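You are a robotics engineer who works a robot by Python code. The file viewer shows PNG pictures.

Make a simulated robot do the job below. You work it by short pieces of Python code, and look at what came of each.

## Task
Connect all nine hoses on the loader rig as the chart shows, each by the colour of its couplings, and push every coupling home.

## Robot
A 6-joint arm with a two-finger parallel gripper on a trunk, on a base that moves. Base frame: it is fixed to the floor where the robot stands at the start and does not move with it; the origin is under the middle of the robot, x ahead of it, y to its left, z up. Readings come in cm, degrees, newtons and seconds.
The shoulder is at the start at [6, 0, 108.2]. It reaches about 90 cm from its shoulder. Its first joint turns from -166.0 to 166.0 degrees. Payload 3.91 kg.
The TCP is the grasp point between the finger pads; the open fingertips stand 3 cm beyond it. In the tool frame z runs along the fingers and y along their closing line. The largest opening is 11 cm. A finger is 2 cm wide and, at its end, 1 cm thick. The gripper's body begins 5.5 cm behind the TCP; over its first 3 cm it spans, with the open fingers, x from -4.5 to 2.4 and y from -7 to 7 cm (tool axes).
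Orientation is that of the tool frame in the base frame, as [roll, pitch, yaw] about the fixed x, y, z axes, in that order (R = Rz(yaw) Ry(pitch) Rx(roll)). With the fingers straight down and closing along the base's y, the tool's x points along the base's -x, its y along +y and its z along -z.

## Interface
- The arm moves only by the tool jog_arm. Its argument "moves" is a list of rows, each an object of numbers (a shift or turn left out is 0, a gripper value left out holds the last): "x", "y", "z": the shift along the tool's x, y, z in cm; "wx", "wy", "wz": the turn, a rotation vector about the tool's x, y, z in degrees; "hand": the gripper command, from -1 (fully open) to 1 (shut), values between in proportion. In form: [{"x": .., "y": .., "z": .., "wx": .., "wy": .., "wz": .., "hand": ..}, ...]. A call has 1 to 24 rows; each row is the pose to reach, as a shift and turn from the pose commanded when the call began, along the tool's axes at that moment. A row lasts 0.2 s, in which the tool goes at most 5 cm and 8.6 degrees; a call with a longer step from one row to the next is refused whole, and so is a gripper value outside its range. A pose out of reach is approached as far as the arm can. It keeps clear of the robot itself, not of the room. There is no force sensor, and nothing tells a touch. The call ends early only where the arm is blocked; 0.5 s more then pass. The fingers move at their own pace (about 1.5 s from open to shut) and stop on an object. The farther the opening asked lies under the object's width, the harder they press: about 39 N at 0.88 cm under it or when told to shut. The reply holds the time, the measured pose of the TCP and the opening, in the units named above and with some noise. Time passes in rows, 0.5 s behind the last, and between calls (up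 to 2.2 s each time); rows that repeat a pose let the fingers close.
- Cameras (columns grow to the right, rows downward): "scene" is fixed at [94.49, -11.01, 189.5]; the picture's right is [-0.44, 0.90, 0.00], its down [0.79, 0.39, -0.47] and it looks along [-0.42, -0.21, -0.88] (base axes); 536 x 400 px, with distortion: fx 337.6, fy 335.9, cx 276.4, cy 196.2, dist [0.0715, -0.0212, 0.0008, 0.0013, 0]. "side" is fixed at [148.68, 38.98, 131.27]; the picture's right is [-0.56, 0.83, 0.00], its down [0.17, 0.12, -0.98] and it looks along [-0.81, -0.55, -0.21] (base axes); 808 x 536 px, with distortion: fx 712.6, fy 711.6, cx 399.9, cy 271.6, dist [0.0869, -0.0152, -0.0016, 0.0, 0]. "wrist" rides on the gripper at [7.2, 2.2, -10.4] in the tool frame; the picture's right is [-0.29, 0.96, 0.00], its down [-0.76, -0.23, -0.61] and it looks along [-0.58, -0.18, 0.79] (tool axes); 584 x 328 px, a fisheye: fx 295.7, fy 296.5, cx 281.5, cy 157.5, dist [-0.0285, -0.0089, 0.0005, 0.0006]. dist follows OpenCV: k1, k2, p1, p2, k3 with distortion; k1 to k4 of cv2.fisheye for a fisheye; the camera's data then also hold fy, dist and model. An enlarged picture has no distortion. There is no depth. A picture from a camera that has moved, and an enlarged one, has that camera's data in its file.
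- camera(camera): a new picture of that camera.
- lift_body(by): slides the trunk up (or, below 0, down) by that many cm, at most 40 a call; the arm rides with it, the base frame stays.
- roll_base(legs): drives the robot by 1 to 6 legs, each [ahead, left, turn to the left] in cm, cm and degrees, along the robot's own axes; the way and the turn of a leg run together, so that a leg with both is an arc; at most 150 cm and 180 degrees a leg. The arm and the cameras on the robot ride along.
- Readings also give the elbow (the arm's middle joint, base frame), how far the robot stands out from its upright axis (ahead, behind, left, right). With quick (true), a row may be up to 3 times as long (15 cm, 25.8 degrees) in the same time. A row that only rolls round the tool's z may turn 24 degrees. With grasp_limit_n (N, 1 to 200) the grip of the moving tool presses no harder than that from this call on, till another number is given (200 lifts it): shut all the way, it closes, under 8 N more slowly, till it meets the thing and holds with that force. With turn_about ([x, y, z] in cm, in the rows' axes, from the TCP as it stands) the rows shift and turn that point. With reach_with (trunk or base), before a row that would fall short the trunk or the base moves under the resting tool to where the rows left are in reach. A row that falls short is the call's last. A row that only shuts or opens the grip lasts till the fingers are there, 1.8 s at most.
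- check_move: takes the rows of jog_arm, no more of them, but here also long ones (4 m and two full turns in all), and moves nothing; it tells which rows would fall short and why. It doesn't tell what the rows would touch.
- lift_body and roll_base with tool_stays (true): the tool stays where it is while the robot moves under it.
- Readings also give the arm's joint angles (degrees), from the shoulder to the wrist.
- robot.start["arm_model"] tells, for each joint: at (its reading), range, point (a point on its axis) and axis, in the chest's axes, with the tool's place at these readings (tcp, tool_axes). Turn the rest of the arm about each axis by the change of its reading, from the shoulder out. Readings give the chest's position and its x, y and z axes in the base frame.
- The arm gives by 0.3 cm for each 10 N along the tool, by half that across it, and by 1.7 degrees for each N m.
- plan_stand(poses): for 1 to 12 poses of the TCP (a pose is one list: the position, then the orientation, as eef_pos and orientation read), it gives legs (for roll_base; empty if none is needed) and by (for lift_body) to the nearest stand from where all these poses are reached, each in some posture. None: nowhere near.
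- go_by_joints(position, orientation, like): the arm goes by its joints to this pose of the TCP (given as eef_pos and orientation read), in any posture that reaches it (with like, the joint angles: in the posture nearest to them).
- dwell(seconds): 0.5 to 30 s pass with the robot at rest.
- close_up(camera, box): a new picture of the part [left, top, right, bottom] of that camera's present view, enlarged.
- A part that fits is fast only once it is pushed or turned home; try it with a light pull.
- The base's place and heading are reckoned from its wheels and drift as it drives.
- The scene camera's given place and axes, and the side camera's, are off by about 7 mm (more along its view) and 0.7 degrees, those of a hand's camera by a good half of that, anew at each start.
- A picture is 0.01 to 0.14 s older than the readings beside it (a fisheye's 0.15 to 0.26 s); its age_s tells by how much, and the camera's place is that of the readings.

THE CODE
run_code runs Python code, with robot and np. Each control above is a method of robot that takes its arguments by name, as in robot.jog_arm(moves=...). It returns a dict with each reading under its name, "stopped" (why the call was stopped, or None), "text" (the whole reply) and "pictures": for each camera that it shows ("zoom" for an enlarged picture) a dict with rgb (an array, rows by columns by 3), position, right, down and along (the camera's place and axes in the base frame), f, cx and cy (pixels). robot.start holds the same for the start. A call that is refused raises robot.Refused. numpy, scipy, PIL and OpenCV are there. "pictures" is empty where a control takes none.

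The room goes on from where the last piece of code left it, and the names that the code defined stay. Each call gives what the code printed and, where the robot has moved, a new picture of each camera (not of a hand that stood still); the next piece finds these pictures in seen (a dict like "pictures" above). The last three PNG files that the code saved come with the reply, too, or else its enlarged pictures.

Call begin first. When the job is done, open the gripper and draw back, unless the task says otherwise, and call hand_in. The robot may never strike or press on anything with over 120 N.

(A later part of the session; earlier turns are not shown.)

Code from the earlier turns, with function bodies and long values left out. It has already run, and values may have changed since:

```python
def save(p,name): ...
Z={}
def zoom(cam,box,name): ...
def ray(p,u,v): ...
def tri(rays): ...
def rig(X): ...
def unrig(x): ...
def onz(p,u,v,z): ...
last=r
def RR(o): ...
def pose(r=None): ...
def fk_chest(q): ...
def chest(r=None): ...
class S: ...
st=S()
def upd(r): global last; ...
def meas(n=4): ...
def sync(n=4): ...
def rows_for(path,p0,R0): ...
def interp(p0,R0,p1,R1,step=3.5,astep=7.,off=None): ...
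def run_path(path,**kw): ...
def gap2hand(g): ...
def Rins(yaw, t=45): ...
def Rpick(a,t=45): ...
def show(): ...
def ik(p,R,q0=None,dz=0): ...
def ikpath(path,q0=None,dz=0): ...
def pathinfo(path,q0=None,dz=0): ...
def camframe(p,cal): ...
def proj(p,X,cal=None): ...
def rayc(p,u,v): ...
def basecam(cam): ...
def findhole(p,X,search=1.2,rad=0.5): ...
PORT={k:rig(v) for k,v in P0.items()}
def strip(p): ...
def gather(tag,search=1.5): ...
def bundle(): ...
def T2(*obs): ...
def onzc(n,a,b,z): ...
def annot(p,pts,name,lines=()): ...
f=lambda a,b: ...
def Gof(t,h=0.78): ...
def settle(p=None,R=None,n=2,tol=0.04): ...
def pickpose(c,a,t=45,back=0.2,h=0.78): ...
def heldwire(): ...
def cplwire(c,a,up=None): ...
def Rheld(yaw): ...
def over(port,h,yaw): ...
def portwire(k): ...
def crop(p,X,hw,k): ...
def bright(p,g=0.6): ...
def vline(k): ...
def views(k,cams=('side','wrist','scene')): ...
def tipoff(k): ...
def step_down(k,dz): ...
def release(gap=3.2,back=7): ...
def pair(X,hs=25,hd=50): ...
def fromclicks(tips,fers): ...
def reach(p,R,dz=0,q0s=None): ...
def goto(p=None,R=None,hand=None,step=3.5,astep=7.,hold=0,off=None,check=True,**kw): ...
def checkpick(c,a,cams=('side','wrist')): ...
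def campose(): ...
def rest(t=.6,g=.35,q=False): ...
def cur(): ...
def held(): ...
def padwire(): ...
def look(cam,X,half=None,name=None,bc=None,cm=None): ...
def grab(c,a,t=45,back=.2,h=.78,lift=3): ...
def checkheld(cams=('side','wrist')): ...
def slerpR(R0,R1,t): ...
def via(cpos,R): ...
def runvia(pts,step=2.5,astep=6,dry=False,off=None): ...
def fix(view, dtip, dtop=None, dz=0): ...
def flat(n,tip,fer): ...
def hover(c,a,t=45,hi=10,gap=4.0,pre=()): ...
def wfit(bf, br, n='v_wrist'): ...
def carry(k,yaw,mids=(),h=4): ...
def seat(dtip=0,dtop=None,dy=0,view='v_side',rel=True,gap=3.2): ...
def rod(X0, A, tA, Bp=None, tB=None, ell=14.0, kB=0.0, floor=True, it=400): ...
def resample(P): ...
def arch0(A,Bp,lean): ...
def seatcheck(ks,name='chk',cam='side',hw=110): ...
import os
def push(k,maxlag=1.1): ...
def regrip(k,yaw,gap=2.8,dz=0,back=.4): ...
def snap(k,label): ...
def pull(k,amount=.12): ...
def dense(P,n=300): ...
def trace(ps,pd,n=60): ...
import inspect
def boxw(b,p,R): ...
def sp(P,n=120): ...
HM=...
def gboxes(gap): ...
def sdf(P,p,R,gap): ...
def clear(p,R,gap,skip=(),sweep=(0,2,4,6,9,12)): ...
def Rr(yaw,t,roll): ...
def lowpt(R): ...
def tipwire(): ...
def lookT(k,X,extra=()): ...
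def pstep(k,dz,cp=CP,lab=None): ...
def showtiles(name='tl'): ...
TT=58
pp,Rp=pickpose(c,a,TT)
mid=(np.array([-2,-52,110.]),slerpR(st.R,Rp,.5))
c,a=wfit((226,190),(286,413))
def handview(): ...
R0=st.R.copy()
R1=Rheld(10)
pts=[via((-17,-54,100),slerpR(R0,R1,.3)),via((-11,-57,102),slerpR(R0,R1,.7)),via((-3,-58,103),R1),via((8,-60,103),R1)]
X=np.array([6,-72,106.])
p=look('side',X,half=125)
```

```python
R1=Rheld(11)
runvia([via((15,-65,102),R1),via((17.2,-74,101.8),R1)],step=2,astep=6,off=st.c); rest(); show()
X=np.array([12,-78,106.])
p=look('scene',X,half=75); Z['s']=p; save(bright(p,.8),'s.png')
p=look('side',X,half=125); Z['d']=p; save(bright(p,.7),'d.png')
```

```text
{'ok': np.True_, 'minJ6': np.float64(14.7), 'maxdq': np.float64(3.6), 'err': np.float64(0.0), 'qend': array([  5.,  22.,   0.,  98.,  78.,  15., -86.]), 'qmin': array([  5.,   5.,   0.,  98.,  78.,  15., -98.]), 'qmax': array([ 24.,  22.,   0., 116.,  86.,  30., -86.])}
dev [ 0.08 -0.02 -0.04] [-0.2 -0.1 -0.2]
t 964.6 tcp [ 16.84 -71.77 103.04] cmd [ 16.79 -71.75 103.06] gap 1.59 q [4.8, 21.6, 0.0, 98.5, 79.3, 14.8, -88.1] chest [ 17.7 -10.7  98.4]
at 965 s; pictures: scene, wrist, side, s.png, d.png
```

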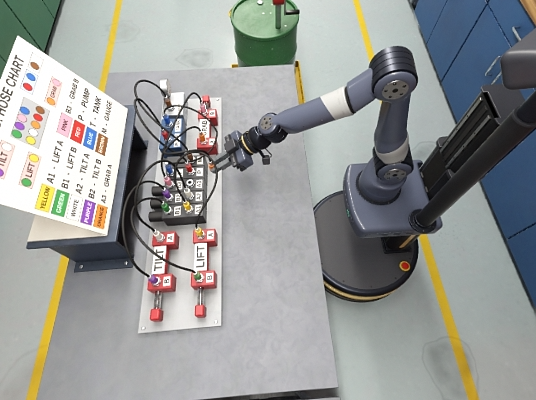

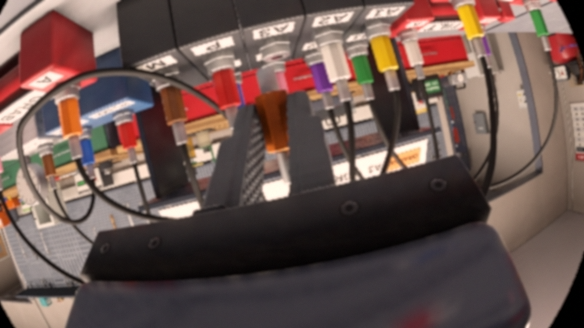

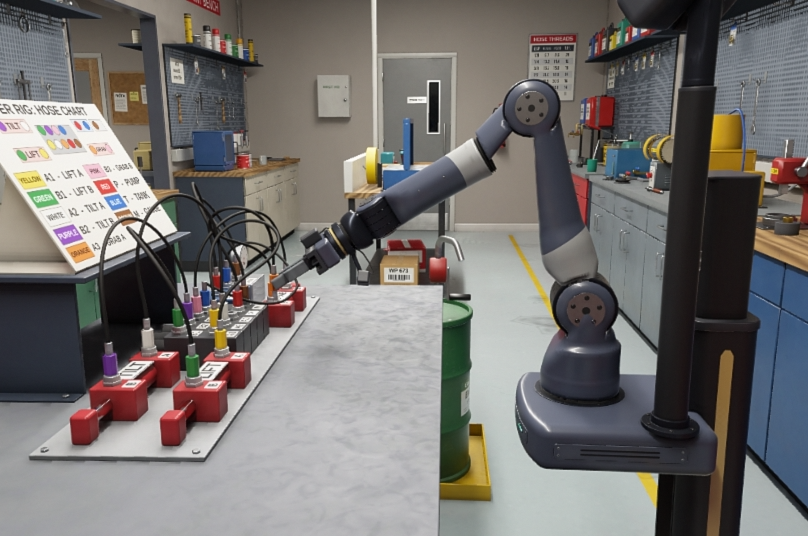

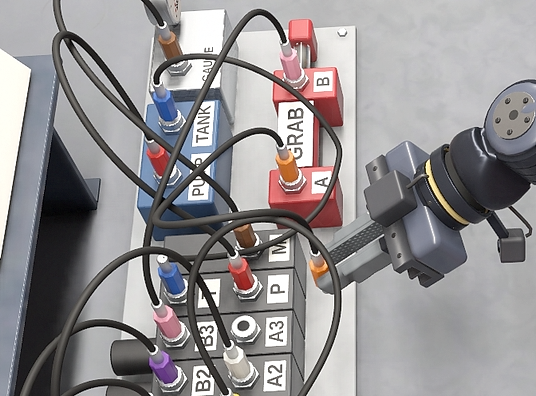

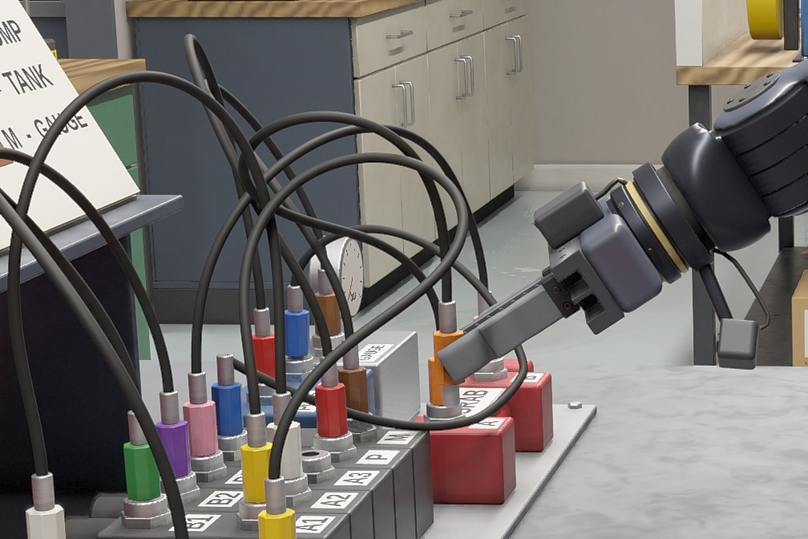

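```python
carry('A3',11,h=2.5); views('A3')
```

```text
{'ok': np.True_, 'minJ6': np.float64(14.0), 'maxdq': np.float64(6.6), 'err': np.float64(0.0), 'qend': array([  2.,  32.,   0.,  82.,  57.,  14., -63.]), 'qmin': array([  2.,  24.,   0.,  82.,  57.,  14., -82.]), 'qmax': array([  4.,  32.,   0.,  95.,  74.,  14., -63.])}
dev [-0.02  0.   -0.05] [-0.1 -0.1  0.4]
dev [0.21 0.03 0.05] [ 0.1 -0.  -0. ]
dev [-0.14  0.13 -0.03] [ 0.1 -0.  -0. ]
t 969.5 tcp [ 18.17 -79.75 101.11] cmd [ 18.26 -79.83 101.13] gap 1.59 q [1.9, 33.9, 0.0, 83.8, 67.7, 12.9, -74.7] chest [ 17.7 -10.7  98.4]
[-0.05  0.05  0.59]
at 969 s; pictures: scene, wrist, side, v_side.png, v_wrist.png, v_scene.png
```

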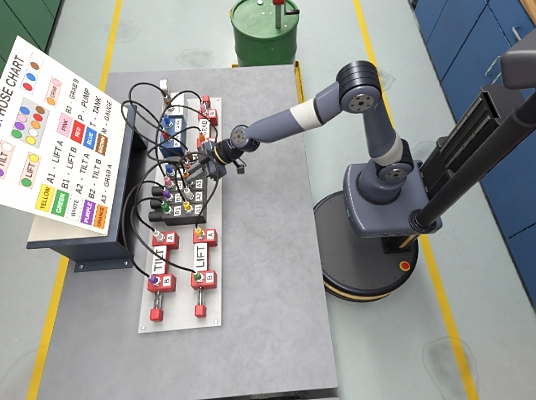

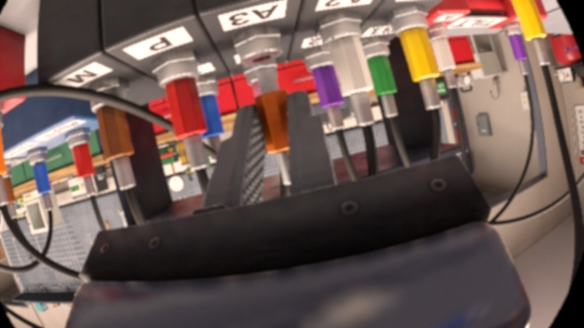

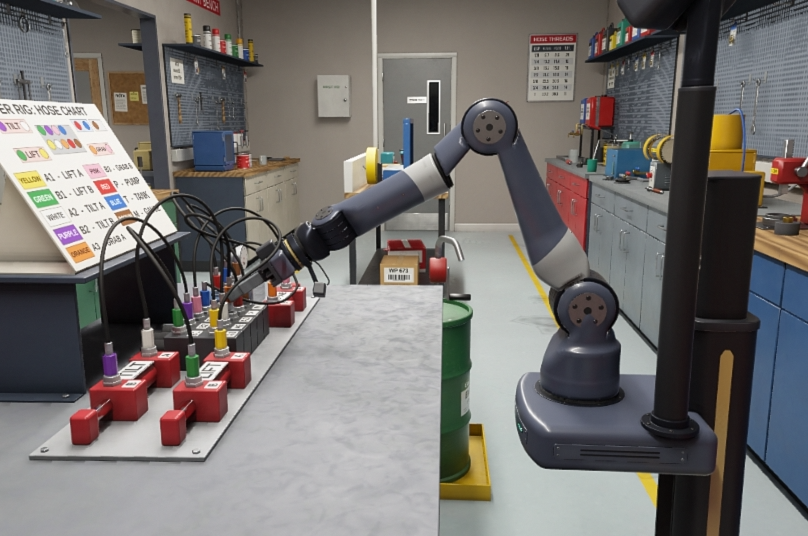

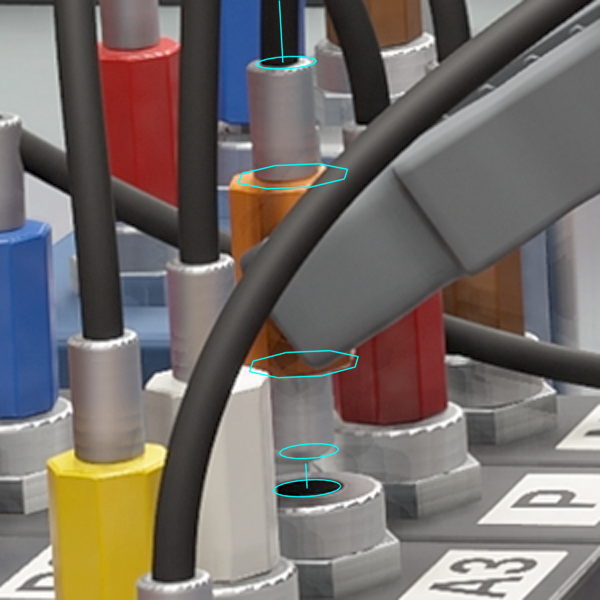

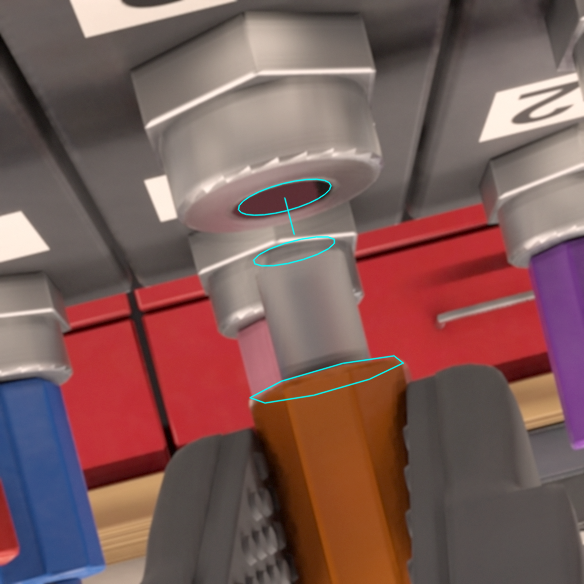

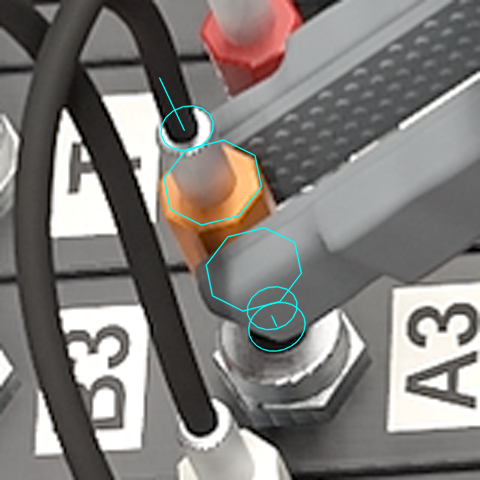

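```python
fix('v_side',-5,-6,2)
ok=seat(dy=.04,rel=False)
print(ok)
```

```text
in hand [-0.15  0.    2.71] [0.849 0.    0.528] px/cm 65.6
dev [-0.08  0.04  0.05] [ 0.2 -0.  -0. ]
  tip [ 0.05 -0.08 -0.18] lag [ 0.05 -0.1   0.13] gap 1.59
  tip [ 0.07  0.03 -0.47] lag [0.07 0.03 0.23] gap 1.59
  tip [ 0.14  0.11 -0.82] lag [0.15 0.11 0.28] gap 1.59
  tip [ 0.02 -0.04 -0.85] lag [ 0.02 -0.01  0.48] gap 1.59
  tip [ 0.06  0.06 -0.95] lag [0.08 0.1  0.63] gap 1.59
  tip [-0.06 -0.11 -1.16] lag [-0.05 -0.06  0.66] gap 1.59
  tip [ 0.06 -0.02 -1.53] lag [0.06 0.02 0.55] gap 1.59
  tip [ 0.07 -0.03 -1.52] lag [0.06 0.04 0.79] gap 1.59
seated
pull: tip -1.52 -> -1.53 lag [ 0.08 -0.02 -0.08] ; pressed again -1.53 lag 0.9
holds True
True
at 982 s; pictures: scene, wrist, side, v_side.png, v_wrist.png
```

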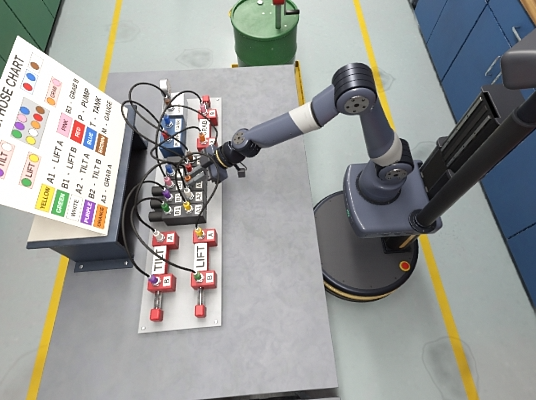

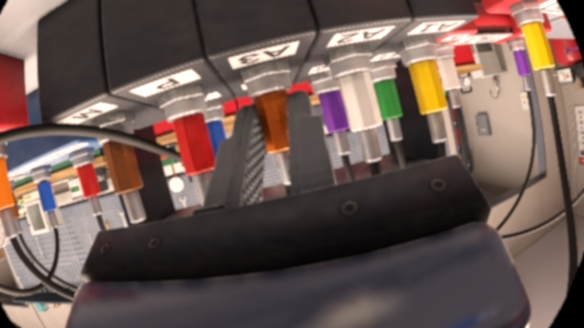

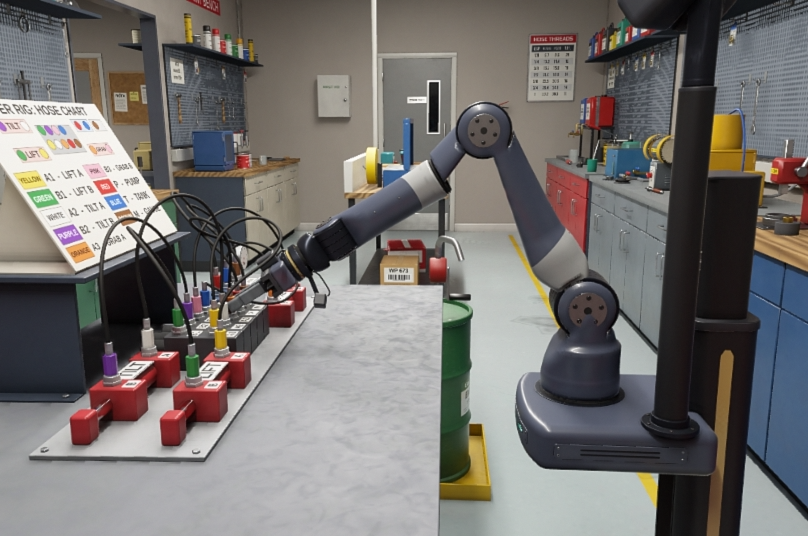

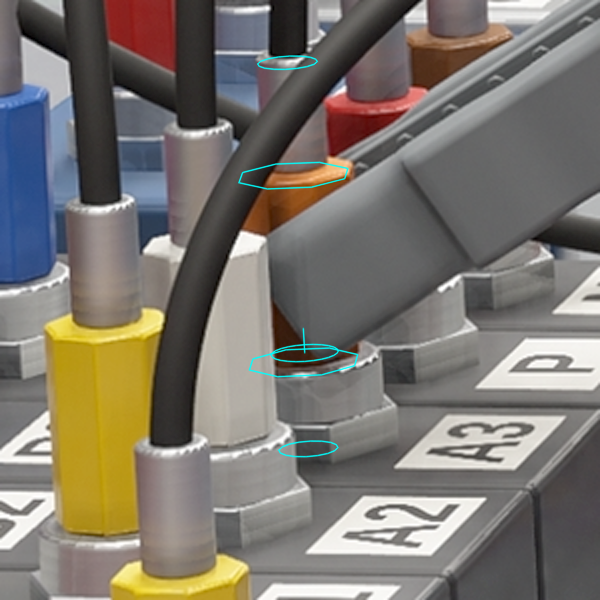

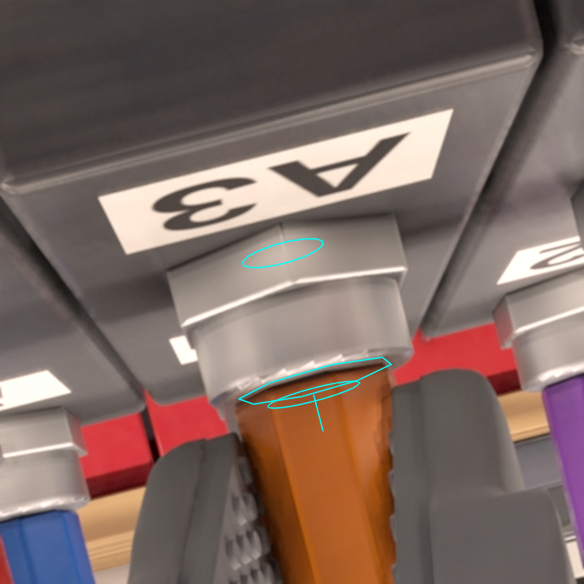

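```python
st.free=True; release(2.6,5); rest()
d=st.R[:,2].copy(); d[2]=0; d/=np.linalg.norm(d)
goto(st.p-d*8+[0,0,1],step=1.5); goto(st.p-d*10+[0,0,4],step=2.5); rest(); show()
X=np.array([2,-83,106.])
p=look('scene',X,half=70); Z['s']=p; save(bright(p,.8),'s.png')
p=look('side',X,half=105); Z['d']=p; save(bright(p,.7),'d.png')
seatcheck(['A3','GRABA','TANK','T','B3','GRABB']); os.remove('tmp.png')
```

```text
dev [ 0.04 -0.05 -0.11] [-0.1  0.  -0.1]
dev [-0.02 -0.1   0.31] [-0.1 -0.  -0. ]
t 989.2 tcp [ 14.03 -58.08 106.67] cmd [ 14.04 -58.01 106.47] gap 2.59 q [14.3, -1.1, 0.0, 117.0, 69.7, 24.0, -82.7] chest [ 17.7 -10.5  98.4]
at 989 s; pictures: scene, wrist, side, s.png, d.png, chk.png
```

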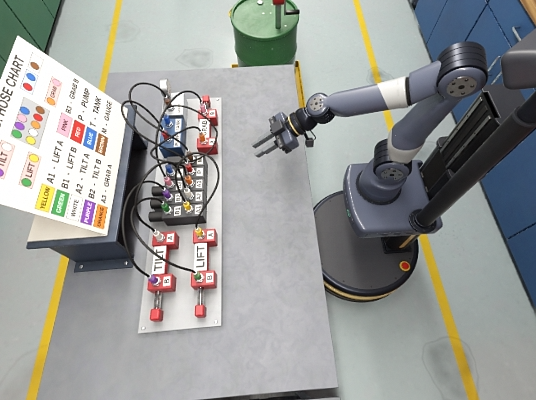

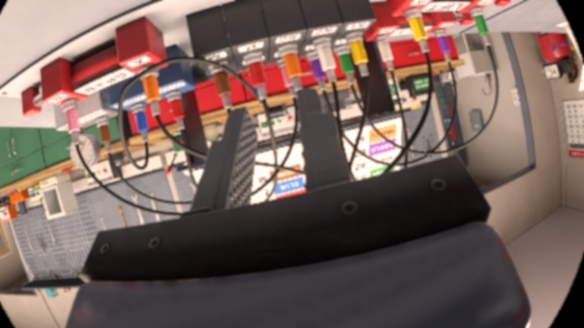

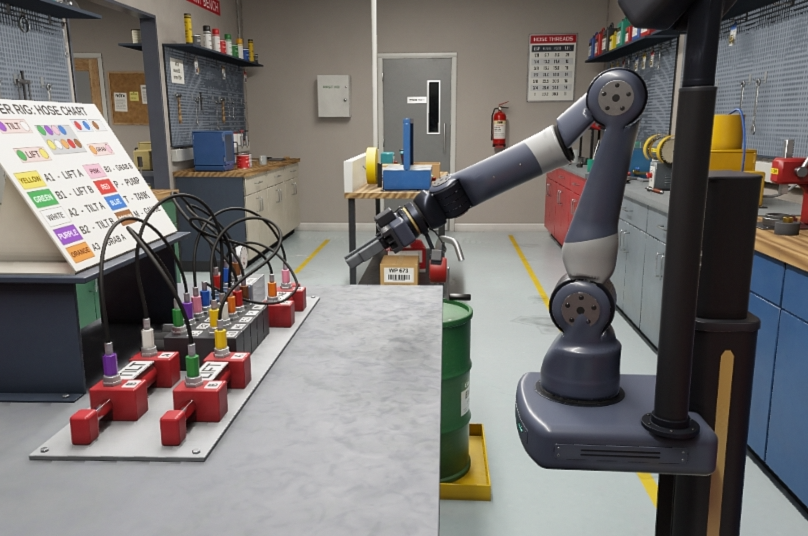

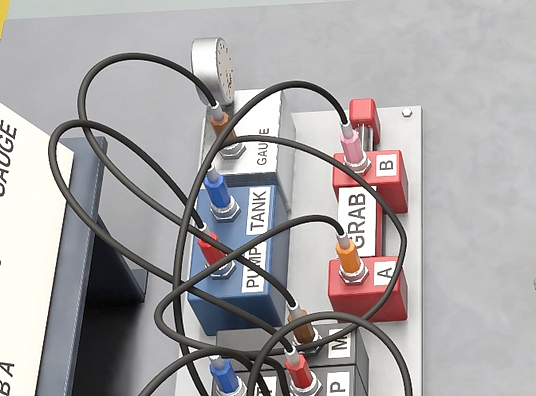

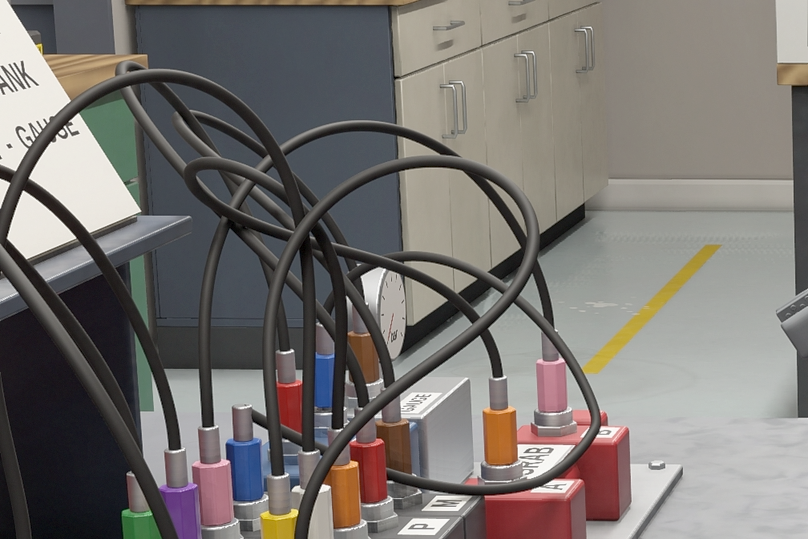

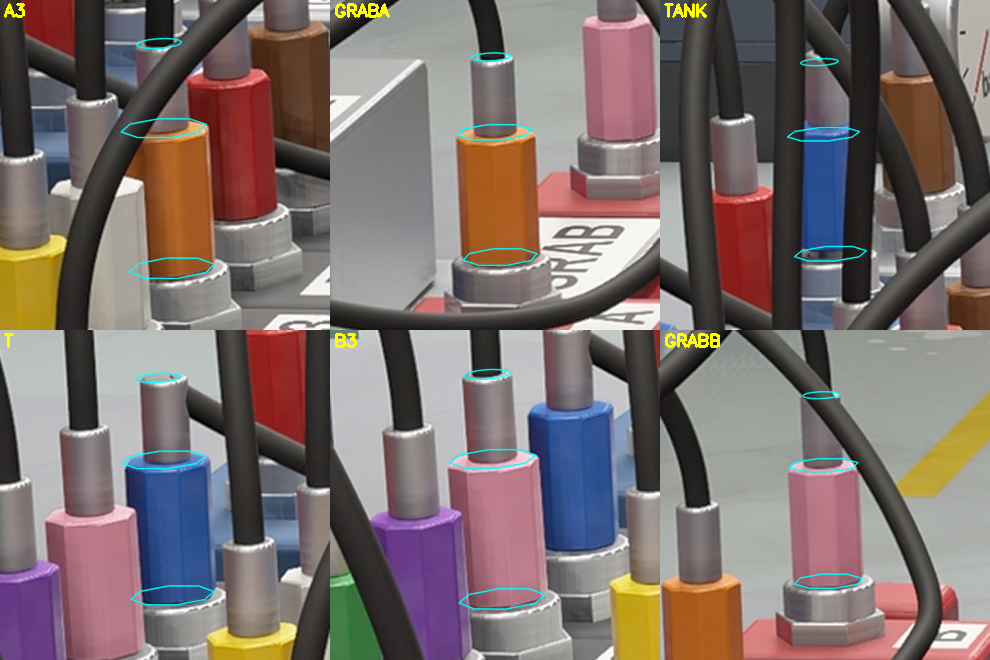

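```python
H2={}
H2['pink']=trace([(348,122),(335,97),(300,84),(265,92),(225,130),(190,200),(177,290),(185,360),(200,396)],[(549,330),(540,275),(505,210),(440,150),(370,126),(310,133),(255,175),(220,240),(205,330),(207,390)])
H2['brown']=trace([(293,305),(255,260),(200,228),(140,195),(95,145),(82,100),(100,65),(140,56),(185,72),(213,103)],[(391,395),(378,330),(340,270),(290,220),(230,170),(180,125),(190,113),(240,140),(300,190),(345,255),(357,305)])
H2['orange']=trace([(342,233),(330,220),(300,220),(260,240),(200,280),(163,310),(165,335),(200,348),(260,360)],[(498,375),(485,330),(440,290),(370,262),(290,235),(220,208),(190,178),(205,162),(260,180),(310,220)])
H2['blue']=trace([(212,166),(220,145),(245,139),(290,147),(340,170),(385,208),(403,240),(395,280),(365,320)],[(325,322),(340,285),(370,262),(410,256),(460,268),(515,300),(565,350),(595,410),(585,450),(530,483)])
for k,v in H2.items(): print(k,[tuple(x) for x in v[::6].round(1).tolist()])
```

```text
pink [(-11.8, -77.7, 100.6), (-10.8, -78.4, 104.6), (-8.4, -79.9, 108.3), (-4.9, -81.7, 111.3), (-0.1, -83.8, 113.4), (4.1, -85.2, 114.1), (7.9, -86.4, 114.0), (10.9, -87.6, 112.6), (13.9, -88.1, 111.2), (16.1, -88.7, 108.5), (18.3, -88.5, 106.7), (20.8, -87.7, 105.6)]
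brown [(9.8, -81.8, 101.4), (9.2, -82.6, 104.5), (8.5, -84.4, 107.2), (7.6, -87.1, 109.5), (7.3, -89.4, 111.6), (5.2, -92.3, 112.7), (1.3, -94.7, 113.0), (-2.9, -95.8, 113.9), (-8.9, -95.1, 112.0), (-12.3, -93.4, 109.0), (-13.6, -91.3, 106.0), (-14.8, -90.3, 102.2)]
orange [(1.3, -78.1, 100.5), (2.6, -78.8, 103.5), (4.4, -80.7, 105.6), (6.9, -82.7, 107.1), (9.8, -84.5, 108.5), (12.4, -86.2, 109.8), (14.8, -88.0, 111.1), (18.4, -88.5, 112.7), (22.2, -86.4, 114.7), (22.0, -84.2, 113.7), (21.1, -82.5, 111.8)]
blue [(-5.5, -89.3, 102.1), (-5.7, -87.8, 104.4), (-5.1, -85.0, 105.5), (-4.4, -82.1, 105.3), (-3.8, -79.5, 104.3), (-3.0, -77.2, 102.8), (-1.9, -75.2, 101.0), (-0.0, -73.5, 99.5), (1.1, -72.9, 97.1), (3.4, -74.0, 95.2), (6.5, -75.7, 95.2)]
at 989 s; pictures: none, as the robot has not moved
```

```python
HM['pink']=sp([(-11.6,-77.8,100),(-10.8,-78.4,104.6),(-8.4,-79.9,108.3),(-4.9,-81.7,111.3),(-.1,-83.8,113.4),(4.1,-85.2,114.1),(7.9,-86.4,114),(11.5,-87.6,112.8),(15,-88.3,110.6),(17.8,-88.7,106.5),(18.58,-88.55,101.2)])
HM['brown']=sp([(9.56,-81.9,101.2),(9.2,-82.6,104.5),(8.5,-84.4,107.2),(7.6,-87.1,109.5),(6.5,-89.6,111.5),(4.6,-92.3,112.8),(1.3,-94.7,113.6),(-2.9,-95.8,113.7),(-8.9,-95.1,112),(-12,-93.4,109),(-13.4,-91.3,106),(-13.9,-89.7,101.2)])
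HM['orange']=sp([(1.39,-78.1,100),(2.2,-78.8,103.5),(4.2,-80.7,105.6),(6.9,-82.7,107.1),(9.8,-84.5,108.5),(12.4,-86.2,109.8),(14.8,-88,111.1),(18.4,-88.5,112.7),(20.5,-86.4,113.5),(20.3,-83.8,112),(19.2,-82.4,107),(18.75,-82.13,101.2)])
HM['red']=sp([(14.13,-82,101.2),(14,-82.9,104.7),(13.7,-85,107.7),(13.3,-87.5,110.2),(12.5,-90,112.5),(11,-92.4,114.2),(8,-95,115.3),(4,-96,114.5),(1.5,-94.5,111.5),(.7,-92.3,108),(.4,-90.5,104),(.38,-90.05,101.2)])
for n in 'sd': annot(bright(Z[n],.7),[],n+'_h',list(HM.values()))
res=[]
dial=np.array([[-19.7+r*np.cos(q),-90+w,99.3+r*np.sin(q)] for q in np.linspace(0,6.28,24) for r in(1.5,3.1) for w in(-1.3,1.3)])
HM['dial']=dial
for yaw in range(-70,71,5):
    for t in range(30,91,10):
        R=Rr(yaw,t,0)
        for nm,p,gap in [('oct',PORT['TANK']+[0,0,1.6]-R@np.array([1,0,3.]),2.6),('fer',PORT['TANK']+[0,0,3.2]-R@np.array([1,0,2.9]),1.8)]:
            c=clear(p,R,gap,('TANK',))
            res.append((round(float(min(c.values())),2),nm,yaw,t,{k:round(float(v),1) for k,v in c.items() if v<1},p))
res.sort(key=lambda r:-r[0])
for r in res[:22]: print(r[:5],reach(r[5],Rins(r[2],r[3]))[:1])
```

```text
(0.46, 'fer', 55, 60, {'pink': 0.7, 'brown': 0.5, 'blue': 0.5}) []
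(0.11, 'fer', 60, 60, {'brown': 0.1, 'blue': 0.5}) []
(-0.07, 'fer', 55, 50, {'pink': 0.7, 'brown': -0.1, 'blue': 0.3}) []
(-0.13, 'fer', 50, 50, {'pink': -0.1, 'brown': 0.4, 'blue': 0.3}) []
(-0.15, 'oct', 55, 60, {'pink': 0.7, 'brown': -0.2, 'dial': 0.1, 'GAUGE': 0.5}) []
(-0.16, 'fer', 55, 70, {'pink': 0.7, 'brown': 0.9, 'blue': 0.5, 'dial': -0.2}) []
(-0.18, 'fer', 50, 40, {'pink': 0.1, 'brown': 0.0, 'blue': -0.2}) []
(-0.24, 'fer', 50, 60, {'pink': -0.2, 'brown': 0.9, 'blue': 0.5}) []
(-0.24, 'fer', 65, 60, {'brown': -0.2, 'blue': 0.5}) []
(-0.25, 'fer', 60, 70, {'brown': 0.3, 'blue': 0.5, 'dial': -0.3, 'GAUGE': 0.6}) []
(-0.29, 'oct', 50, 60, {'pink': -0.3, 'brown': 0.2, 'dial': 0.3}) []
(-0.29, 'fer', 65, 70, {'brown': -0.3, 'blue': 0.5, 'dial': -0.1, 'GAUGE': 0.5}) []
(-0.31, 'oct', 50, 70, {'pink': -0.3, 'brown': 0.9, 'dial': -0.3, 'GAUGE': 0.9, 'GRABB': 0.7}) []
(-0.31, 'fer', 50, 70, {'pink': -0.3, 'blue': 0.5, 'dial': 0.2}) []
(-0.31, 'fer', 50, 80, {'pink': -0.3, 'blue': 0.5, 'dial': -0.3, 'GRABB': 0.2}) []
(-0.37, 'oct', 45, 30, {'pink': -0.3, 'brown': -0.2, 'blue': -0.4}) []
(-0.41, 'fer', 55, 40, {'pink': 0.8, 'brown': -0.4, 'blue': -0.1}) []
(-0.42, 'oct', 50, 50, {'pink': -0.2, 'brown': -0.4, 'blue': 1.0}) []
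(-0.42, 'oct', 50, 80, {'pink': -0.3, 'dial': -0.3, 'GAUGE': 0.8, 'GRABB': -0.4}) []
(-0.45, 'fer', 60, 50, {'brown': -0.4, 'blue': 0.3}) []
(-0.51, 'oct', 60, 60, {'brown': -0.5, 'dial': 0.3, 'GAUGE': 0.2}) []
(-0.56, 'fer', 45, 40, {'pink': -0.6, 'brown': 0.5, 'blue': -0.2}) []
at 989 s; pictures: s_h.png, d_h.png
```

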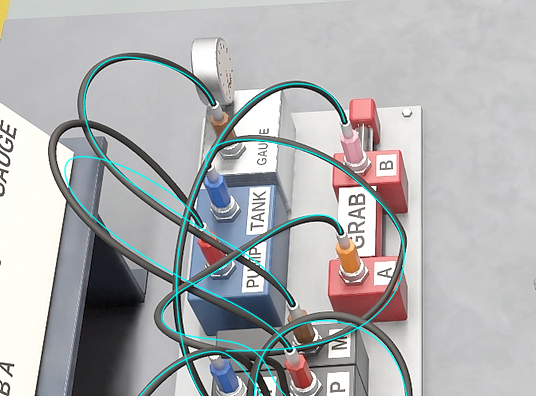

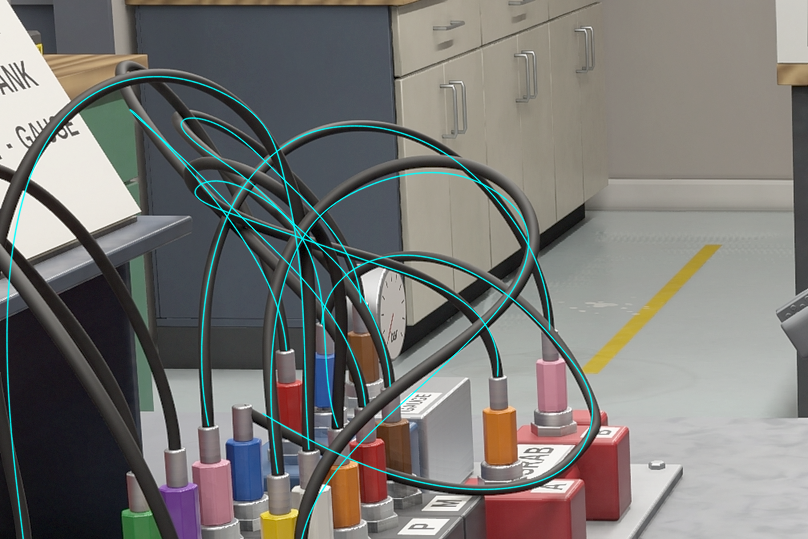

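```python
X=np.array([38,-86,106.])
p=look('scene',X,half=80); Z['s']=p; save(bright(p,.8),'s.png')
p=look('side',X,half=170); Z['d']=p; save(bright(p,.7),'d.png')
sc=robot.camera(camera='scene')['pictures']['scene']; Z['full']=sc
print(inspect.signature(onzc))
for px in[(297,62),(303,100),(235,64)]: print(px,onzc('full',*px,10).round(1))
for px in[(294,64),(110,72),(338,388)]: print('bench',px,onzc('full',*px,88).round(1))
print({k:v for k,v in last.items() if k not in('pictures','text')})
```

```text
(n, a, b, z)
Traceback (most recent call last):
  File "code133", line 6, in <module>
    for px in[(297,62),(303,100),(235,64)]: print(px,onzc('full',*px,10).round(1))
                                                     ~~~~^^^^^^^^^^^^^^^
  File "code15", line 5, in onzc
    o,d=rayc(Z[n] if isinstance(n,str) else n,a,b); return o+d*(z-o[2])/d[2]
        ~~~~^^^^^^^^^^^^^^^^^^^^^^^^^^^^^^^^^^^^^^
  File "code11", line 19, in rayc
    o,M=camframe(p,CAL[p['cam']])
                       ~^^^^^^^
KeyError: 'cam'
at 989 s; pictures: s.png, d.png
```

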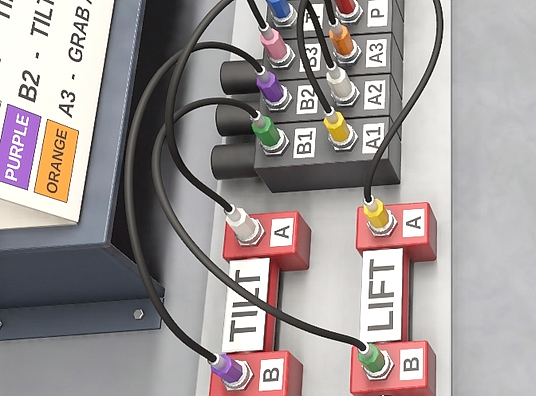

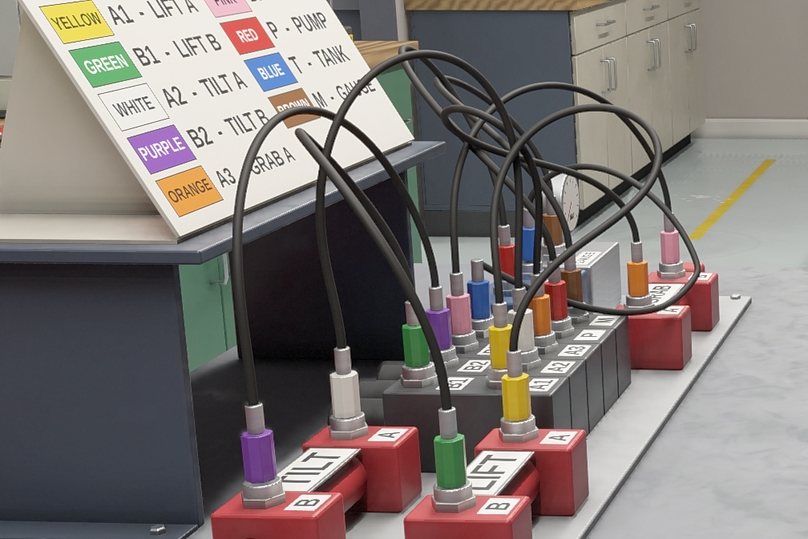

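```python
Z['full']['cam']='scene'
for px in[(297,62),(303,100),(235,64)]: print(px,onzc('full',*px,10).round(1))
for px in[(294,64),(110,72),(338,388)]: print('bench',px,onzc('full',*px,88).round(1))
print({k:v for k,v in last.items() if k not in('pictures','text')})
H2['green']=trace([(363,346),(345,337),(300,322),(250,297),(200,255),(167,205),(156,160),(170,120),(200,102),(235,102),(255,115)],[(447,408),(438,360),(415,300),(380,235),(340,180),(312,145),(300,133),(330,160),(370,215),(398,265),(410,303)])
H2['purple']=trace([(214,358),(185,335),(155,290),(133,220),(130,150),(148,90),(180,55),(215,45),(245,52),(262,70)],[(253,403),(243,330),(237,250),(243,180),(268,128),(305,108),(345,125),(390,175),(420,235),(435,287)])
for k in('green','purple'): print(k,[tuple(x) for x in H2[k][::6].round(1).tolist()])
```

```text
(297, 62) [-129.1  -24.6   10. ]
(303, 100) [-91.7 -25.1  10. ]
(235, 64) [-131.8  -70.9   10. ]
bench (294, 64) [-39.9 -41.   88. ]
bench (110, 72) [ -42.4 -117.3   88. ]
bench (338, 388) [ 79.8 -44.3  88. ]
{'stopped': None, 'time_s': 989.2, 'eef_pos': [41.5, -42.98, 106.67], 'orientation': [-179.9, 58.3, 131.4], 'finger_gap': 2.59, 'joint angles': [14.3, -1.1, 0.0, 117.0, 69.7, 24.0, -82.7], 'elbow': [22.6, -1.8, 134.79], 'trunk travel left (down, up)': [-42.4, 16.6], 'robot x, y, heading': [20.18, -0.04, -61.1], 'stands out': [51.0, 29.6, 29.6, 29.6], 'chest position': [20.6, -0.13, 98.43], 'chest axes': [[0.4852, -0.8744, -0.0001], [0.8744, 0.4852, -0.0004], [0.0004, 0.0001, 1.0]]}
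green [(49.4, -79.2, 100.6), (49.4, -79.9, 103.8), (49.6, -80.7, 106.9), (49.6, -82.0, 109.8), (49.0, -83.8, 112.4), (47.5, -85.8, 114.2), (45.5, -87.8, 115.6), (42.5, -89.6, 115.6), (39.0, -91.1, 115.2), (34.3, -91.7, 112.9), (30.7, -91.0, 109.6), (28.6, -90.5, 106.2), (27.2, -89.5, 102.2)]
purple [(48.8, -91.6, 100.6), (48.6, -91.8, 104.1), (47.1, -92.5, 107.3), (44.7, -93.4, 109.7), (45.6, -92.1, 113.5), (42.9, -92.4, 115.2), (39.8, -92.5, 116.2), (36.4, -92.7, 116.4), (32.5, -92.1, 115.6), (28.1, -91.3, 112.8), (24.9, -90.3, 108.9), (23.0, -89.4, 104.6), (23.2, -88.5, 101.1)]
at 989 s; pictures: none, as the robot has not moved
```

```python
HM['green']=sp([(49.34,-79.27,100),(49.4,-79.9,103.8),(49.4,-80.8,106.9),(49.1,-82.1,109.8),(48.4,-83.9,112.4),(47.2,-85.8,114.2),(45.3,-87.8,115.4),(42.5,-89.6,115.7),(39,-91.1,115.2),(34.3,-91.7,112.9),(30.7,-91,109.6),(28.6,-90.2,106.2),(27.78,-88.76,101.2)])
HM['purple']=sp([(49.04,-91.3,100),(48.7,-91.7,104.1),(47.9,-92.1,107.6),(46.5,-92.4,111),(44.5,-92.5,113.8),(39.8,-92.6,116.2),(36.4,-92.7,116.4),(32.5,-92.1,115.6),(28.1,-91.3,112.8),(24.9,-90.3,108.9),(23.4,-89.3,104.6),(23.18,-88.64,101.2)])
HM['yellow']=sp([(27.94,-82.35,101.2),(27.5,-82.6,104),(26.2,-82.6,108),(24,-82,111.2),(21.7,-80.8,113),(20.6,-78.3,114),(20.8,-75,114),(22,-72.6,113),(24,-71.3,111.8),(27,-71.1,110.2),(30,-72,108.6),(33.5,-75,105.8),(36,-78,102.5),(36.3,-79,100)])
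res=[]
for yaw in range(-70,71,5):
    for t in range(20,91,10):
        R=Rr(yaw,t,0)
        for nm,p,gap in [('fer',PORT['TILTB']+[0,0,3.2]-R@np.array([1,0,2.9]),1.8)]:
            c=clear(p,R,gap,('TILTB',))
            rr=[x for x in reach(p,R,q0s=[[-25,60,0,40,s5,50,s7] for s5,s7 in((0,0),(50,-50),(-50,50))]) if x[1]] if min(c.values())>-.3 else []
            res.append((round(float(min(c.values())),2),nm,yaw,t,{k:round(float(v),1) for k,v in c.items() if v<1},rr[:1]))
res.sort(key=lambda r:-r[0])
for r in [r for r in res if r[5]][:20]: print(r)
```

```text
(0.55, 'fer', 40, 60, {'yellow': 0.6, 'green': 0.9, 'purple': 0.5}, [([-19.0, 60.0, 0.0, 40.0, 42.0, 29.0, -50.0], True)])
(0.23, 'fer', 40, 50, {'green': 0.2, 'purple': 0.5}, [([-20.0, 64.0, 0.0, 27.0, 24.0, 44.0, -32.0], True)])
(0.16, 'fer', 35, 60, {'green': 0.2, 'purple': 0.6}, [([-20.0, 59.0, 0.0, 42.0, 35.0, 25.0, -41.0], True)])
at 989 s; pictures: none, as the robot has not moved
```

```python
goto(np.array([16,-55,110.]),Rins(11,50),step=2.5,astep=5); rest()
p0,R0=pose(); print(last['robot x, y, heading'],p0.round(2))
r=upd(robot.roll_base(legs=[[0,-28,0]])); print(r['stopped'],r['robot x, y, heading'])
upd(robot.dwell(seconds=1)); sync(); show(); print(chest()[0].round(2))
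```

```text
dev [ 0.12  0.05 -0.05] [0.  0.3 0.5]
[20.18, -0.04, -61.1] [ 16.12 -54.95 109.95]
None [-3.64, -13.88, -60.9]
t 996.7 tcp [-12.06 -54.14 110.04] cmd [-12.06 -54.14 110.04] gap 2.59 q [9.6, -8.8, 0.0, 112.3, 32.0, 32.9, -42.8] chest [-10.2  -9.8  98.6]
[-10.21  -9.83  98.56]
at 997 s; pictures: scene, wrist, side
```

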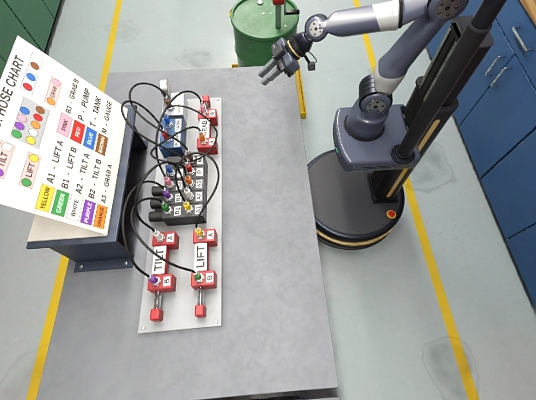

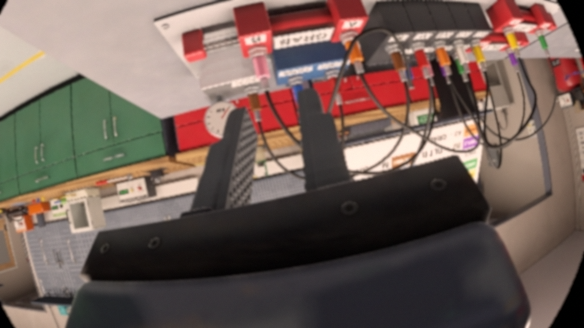

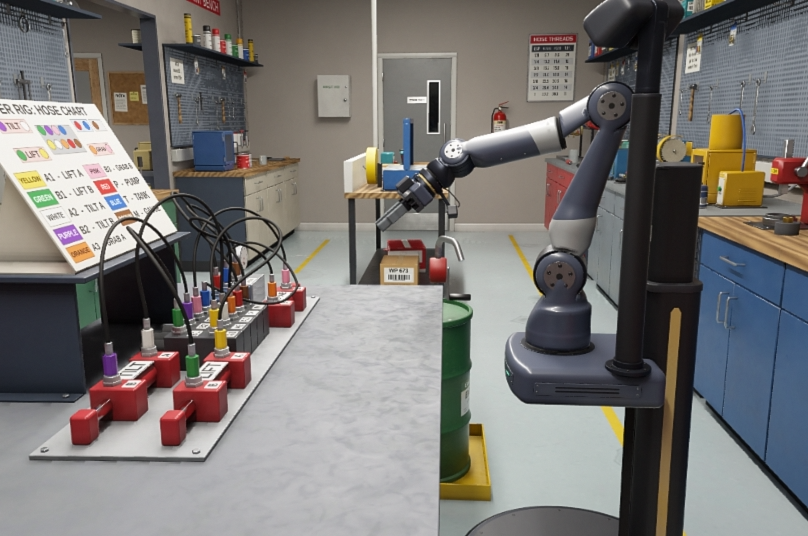

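```python
RK=Rins(55,60); CF=np.array([1,0,2.9]); 
pK=PORT['TANK']+[0,0,3.35]-RK@CF
print({k:round(float(v),1) for k,v in clear(pK,RK,1.8,('TANK',),np.arange(0,22,1.)).items() if v<2}, reach(pK,RK))
st.hand=gap2hand(1.9)
pre=pK-RK[:,2]*13
runvia([(np.array([-20,-64,114.]),Rins(35,55)),(pK-RK[:,2]*19+[0,0,1],RK),(pre,RK)],step=3,astep=6); rest(g=.6); rest(); show()
def regview(ks,X,hw=75):
    W=[w for k in ks for i,w in enumerate(cplwire(PORT[k]+[0,0,1.5],[0,0,-1.],[1.,0,0])) if i!=2]
    p,R=cur(); tip=p+R[:,2]*2
    q=bright(look('wrist',X,half=hw),.75); Z['v_wrist']=q; annot(q,[],'v_wrist',W+padwire())
    q=bright(crop(look('side',tip,half=67),tip,150,2),.6); Z['v_side']=q; annot(q,[],'v_side',W+padwire())
    q=bright(crop(look('scene',tip,half=45),tip,150,2),.7); Z['v_scene']=q; annot(q,[],'v_scene',W+padwire())
regview(['TANK','GAUGE','GRABB','PUMP','GRABA'],PORT['TANK']+[0,0,3.],85)
```

```text
{'pink': 0.7, 'brown': 0.6, 'blue': 0.4, 'dial': 1.6, 'GAUGE': 2.0} [([9.0, 62.0, 0.0, 33.0, 59.0, 66.0, -82.0], True), ([9.0, 62.0, 0.0, 33.0, -121.0, -66.0, 98.0], True)]
{'ok': np.True_, 'minJ6': np.float64(38.4), 'maxdq': np.float64(10.3), 'err': np.float64(0.0), 'qend': array([ 19.,  52.,   0.,  41.,  60.,  76., -85.]), 'qmin': array([ 15.,  -4.,   0.,  39.,  42.,  38., -86.]), 'qmax': array([ 28.,  52.,   0., 108.,  60.,  83., -58.])}
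dev [ 0.12 -0.12 -0.05] [-0.   0.  -0.1]
dev [ 0.05 -0.05 -0.03] [-0.1 -0.1 -0. ]
t 1001.6 tcp [-16.96 -82.41 108.51] cmd [-16.99 -82.38 108.53] gap 1.86 q [19.0, 51.5, 0.0, 41.5, 59.8, 75.8, -85.3] chest [-10.4 -10.   98.4]
at 1002 s; pictures: scene, wrist, side, v_wrist.png, v_side.png, v_scene.png
```

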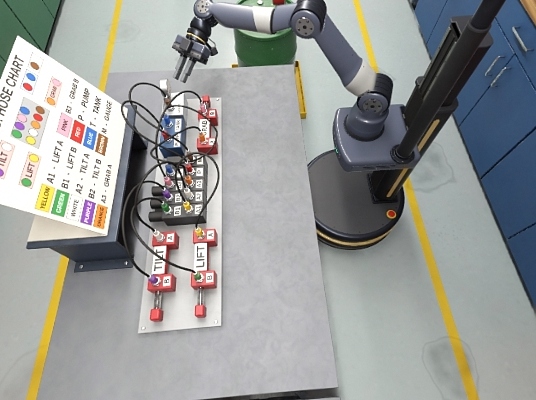

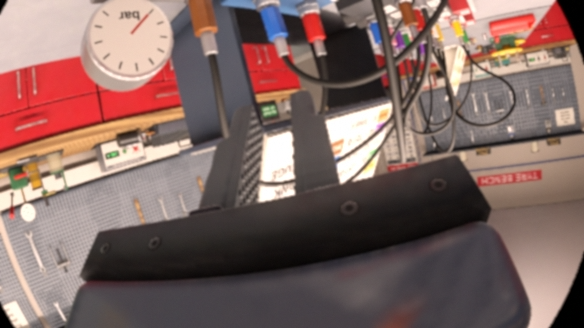

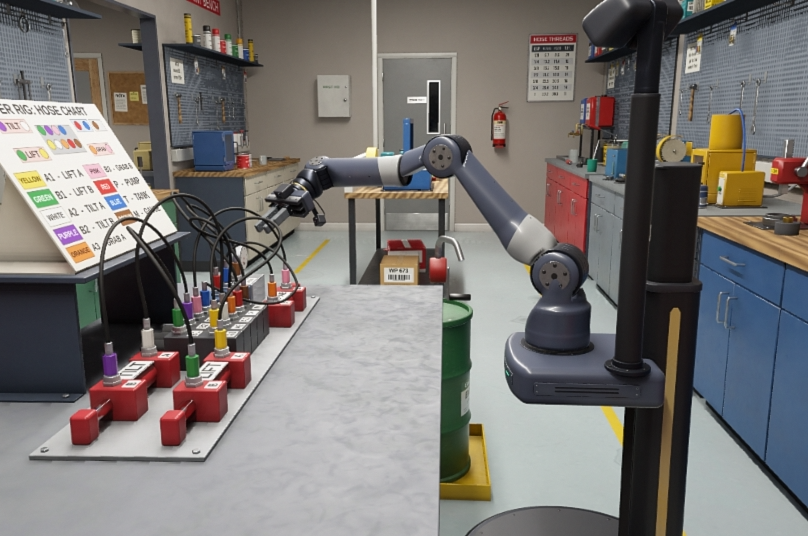

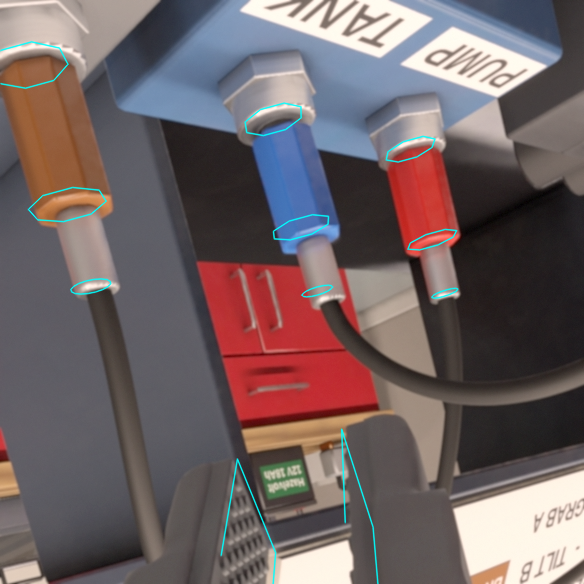

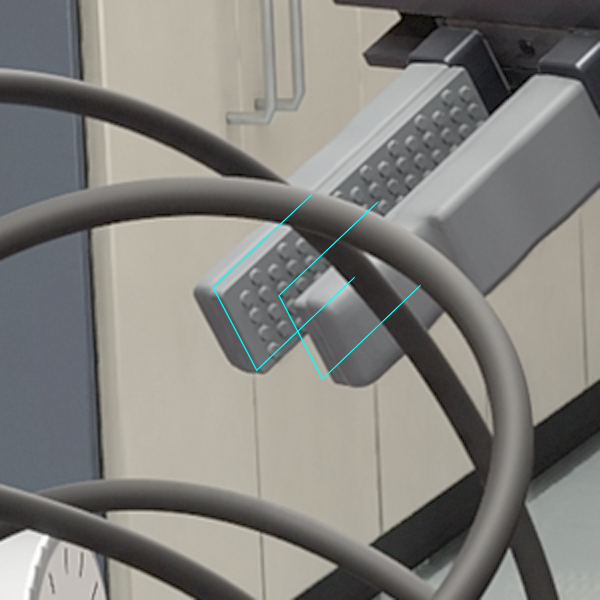

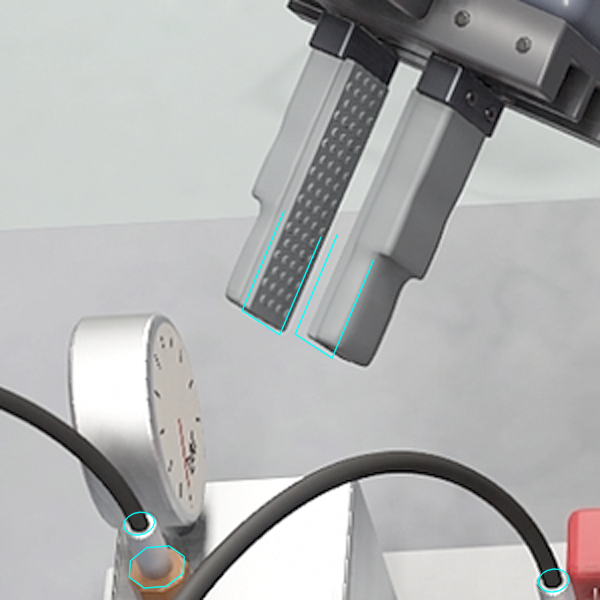

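```python
pK=pK+RK[:,1]*.12
goto(pK-RK[:,2]*7,RK,step=1.5); rest(); goto(pK-RK[:,2]*3,RK,step=1.2); rest(); show()
regview(['TANK','GAUGE','PUMP'],PORT['TANK']+[0,0,3.5],60)
```

```text
dev [ 0.07 -0.06  0.15] [ 0.1  0.1 -0.2]
dev [ 0.05  0.06 -0.05] [ 0.1  0.1 -0.2]
t 1005.3 tcp [ -9.86 -87.09 103.52] cmd [ -9.9  -87.13 103.55] gap 1.86 q [11.4, 58.4, 0.0, 37.2, 59.8, 68.1, -83.6] chest [-10.3 -10.   98.4]
at 1005 s; pictures: scene, wrist, side, v_wrist.png, v_side.png, v_scene.png
```

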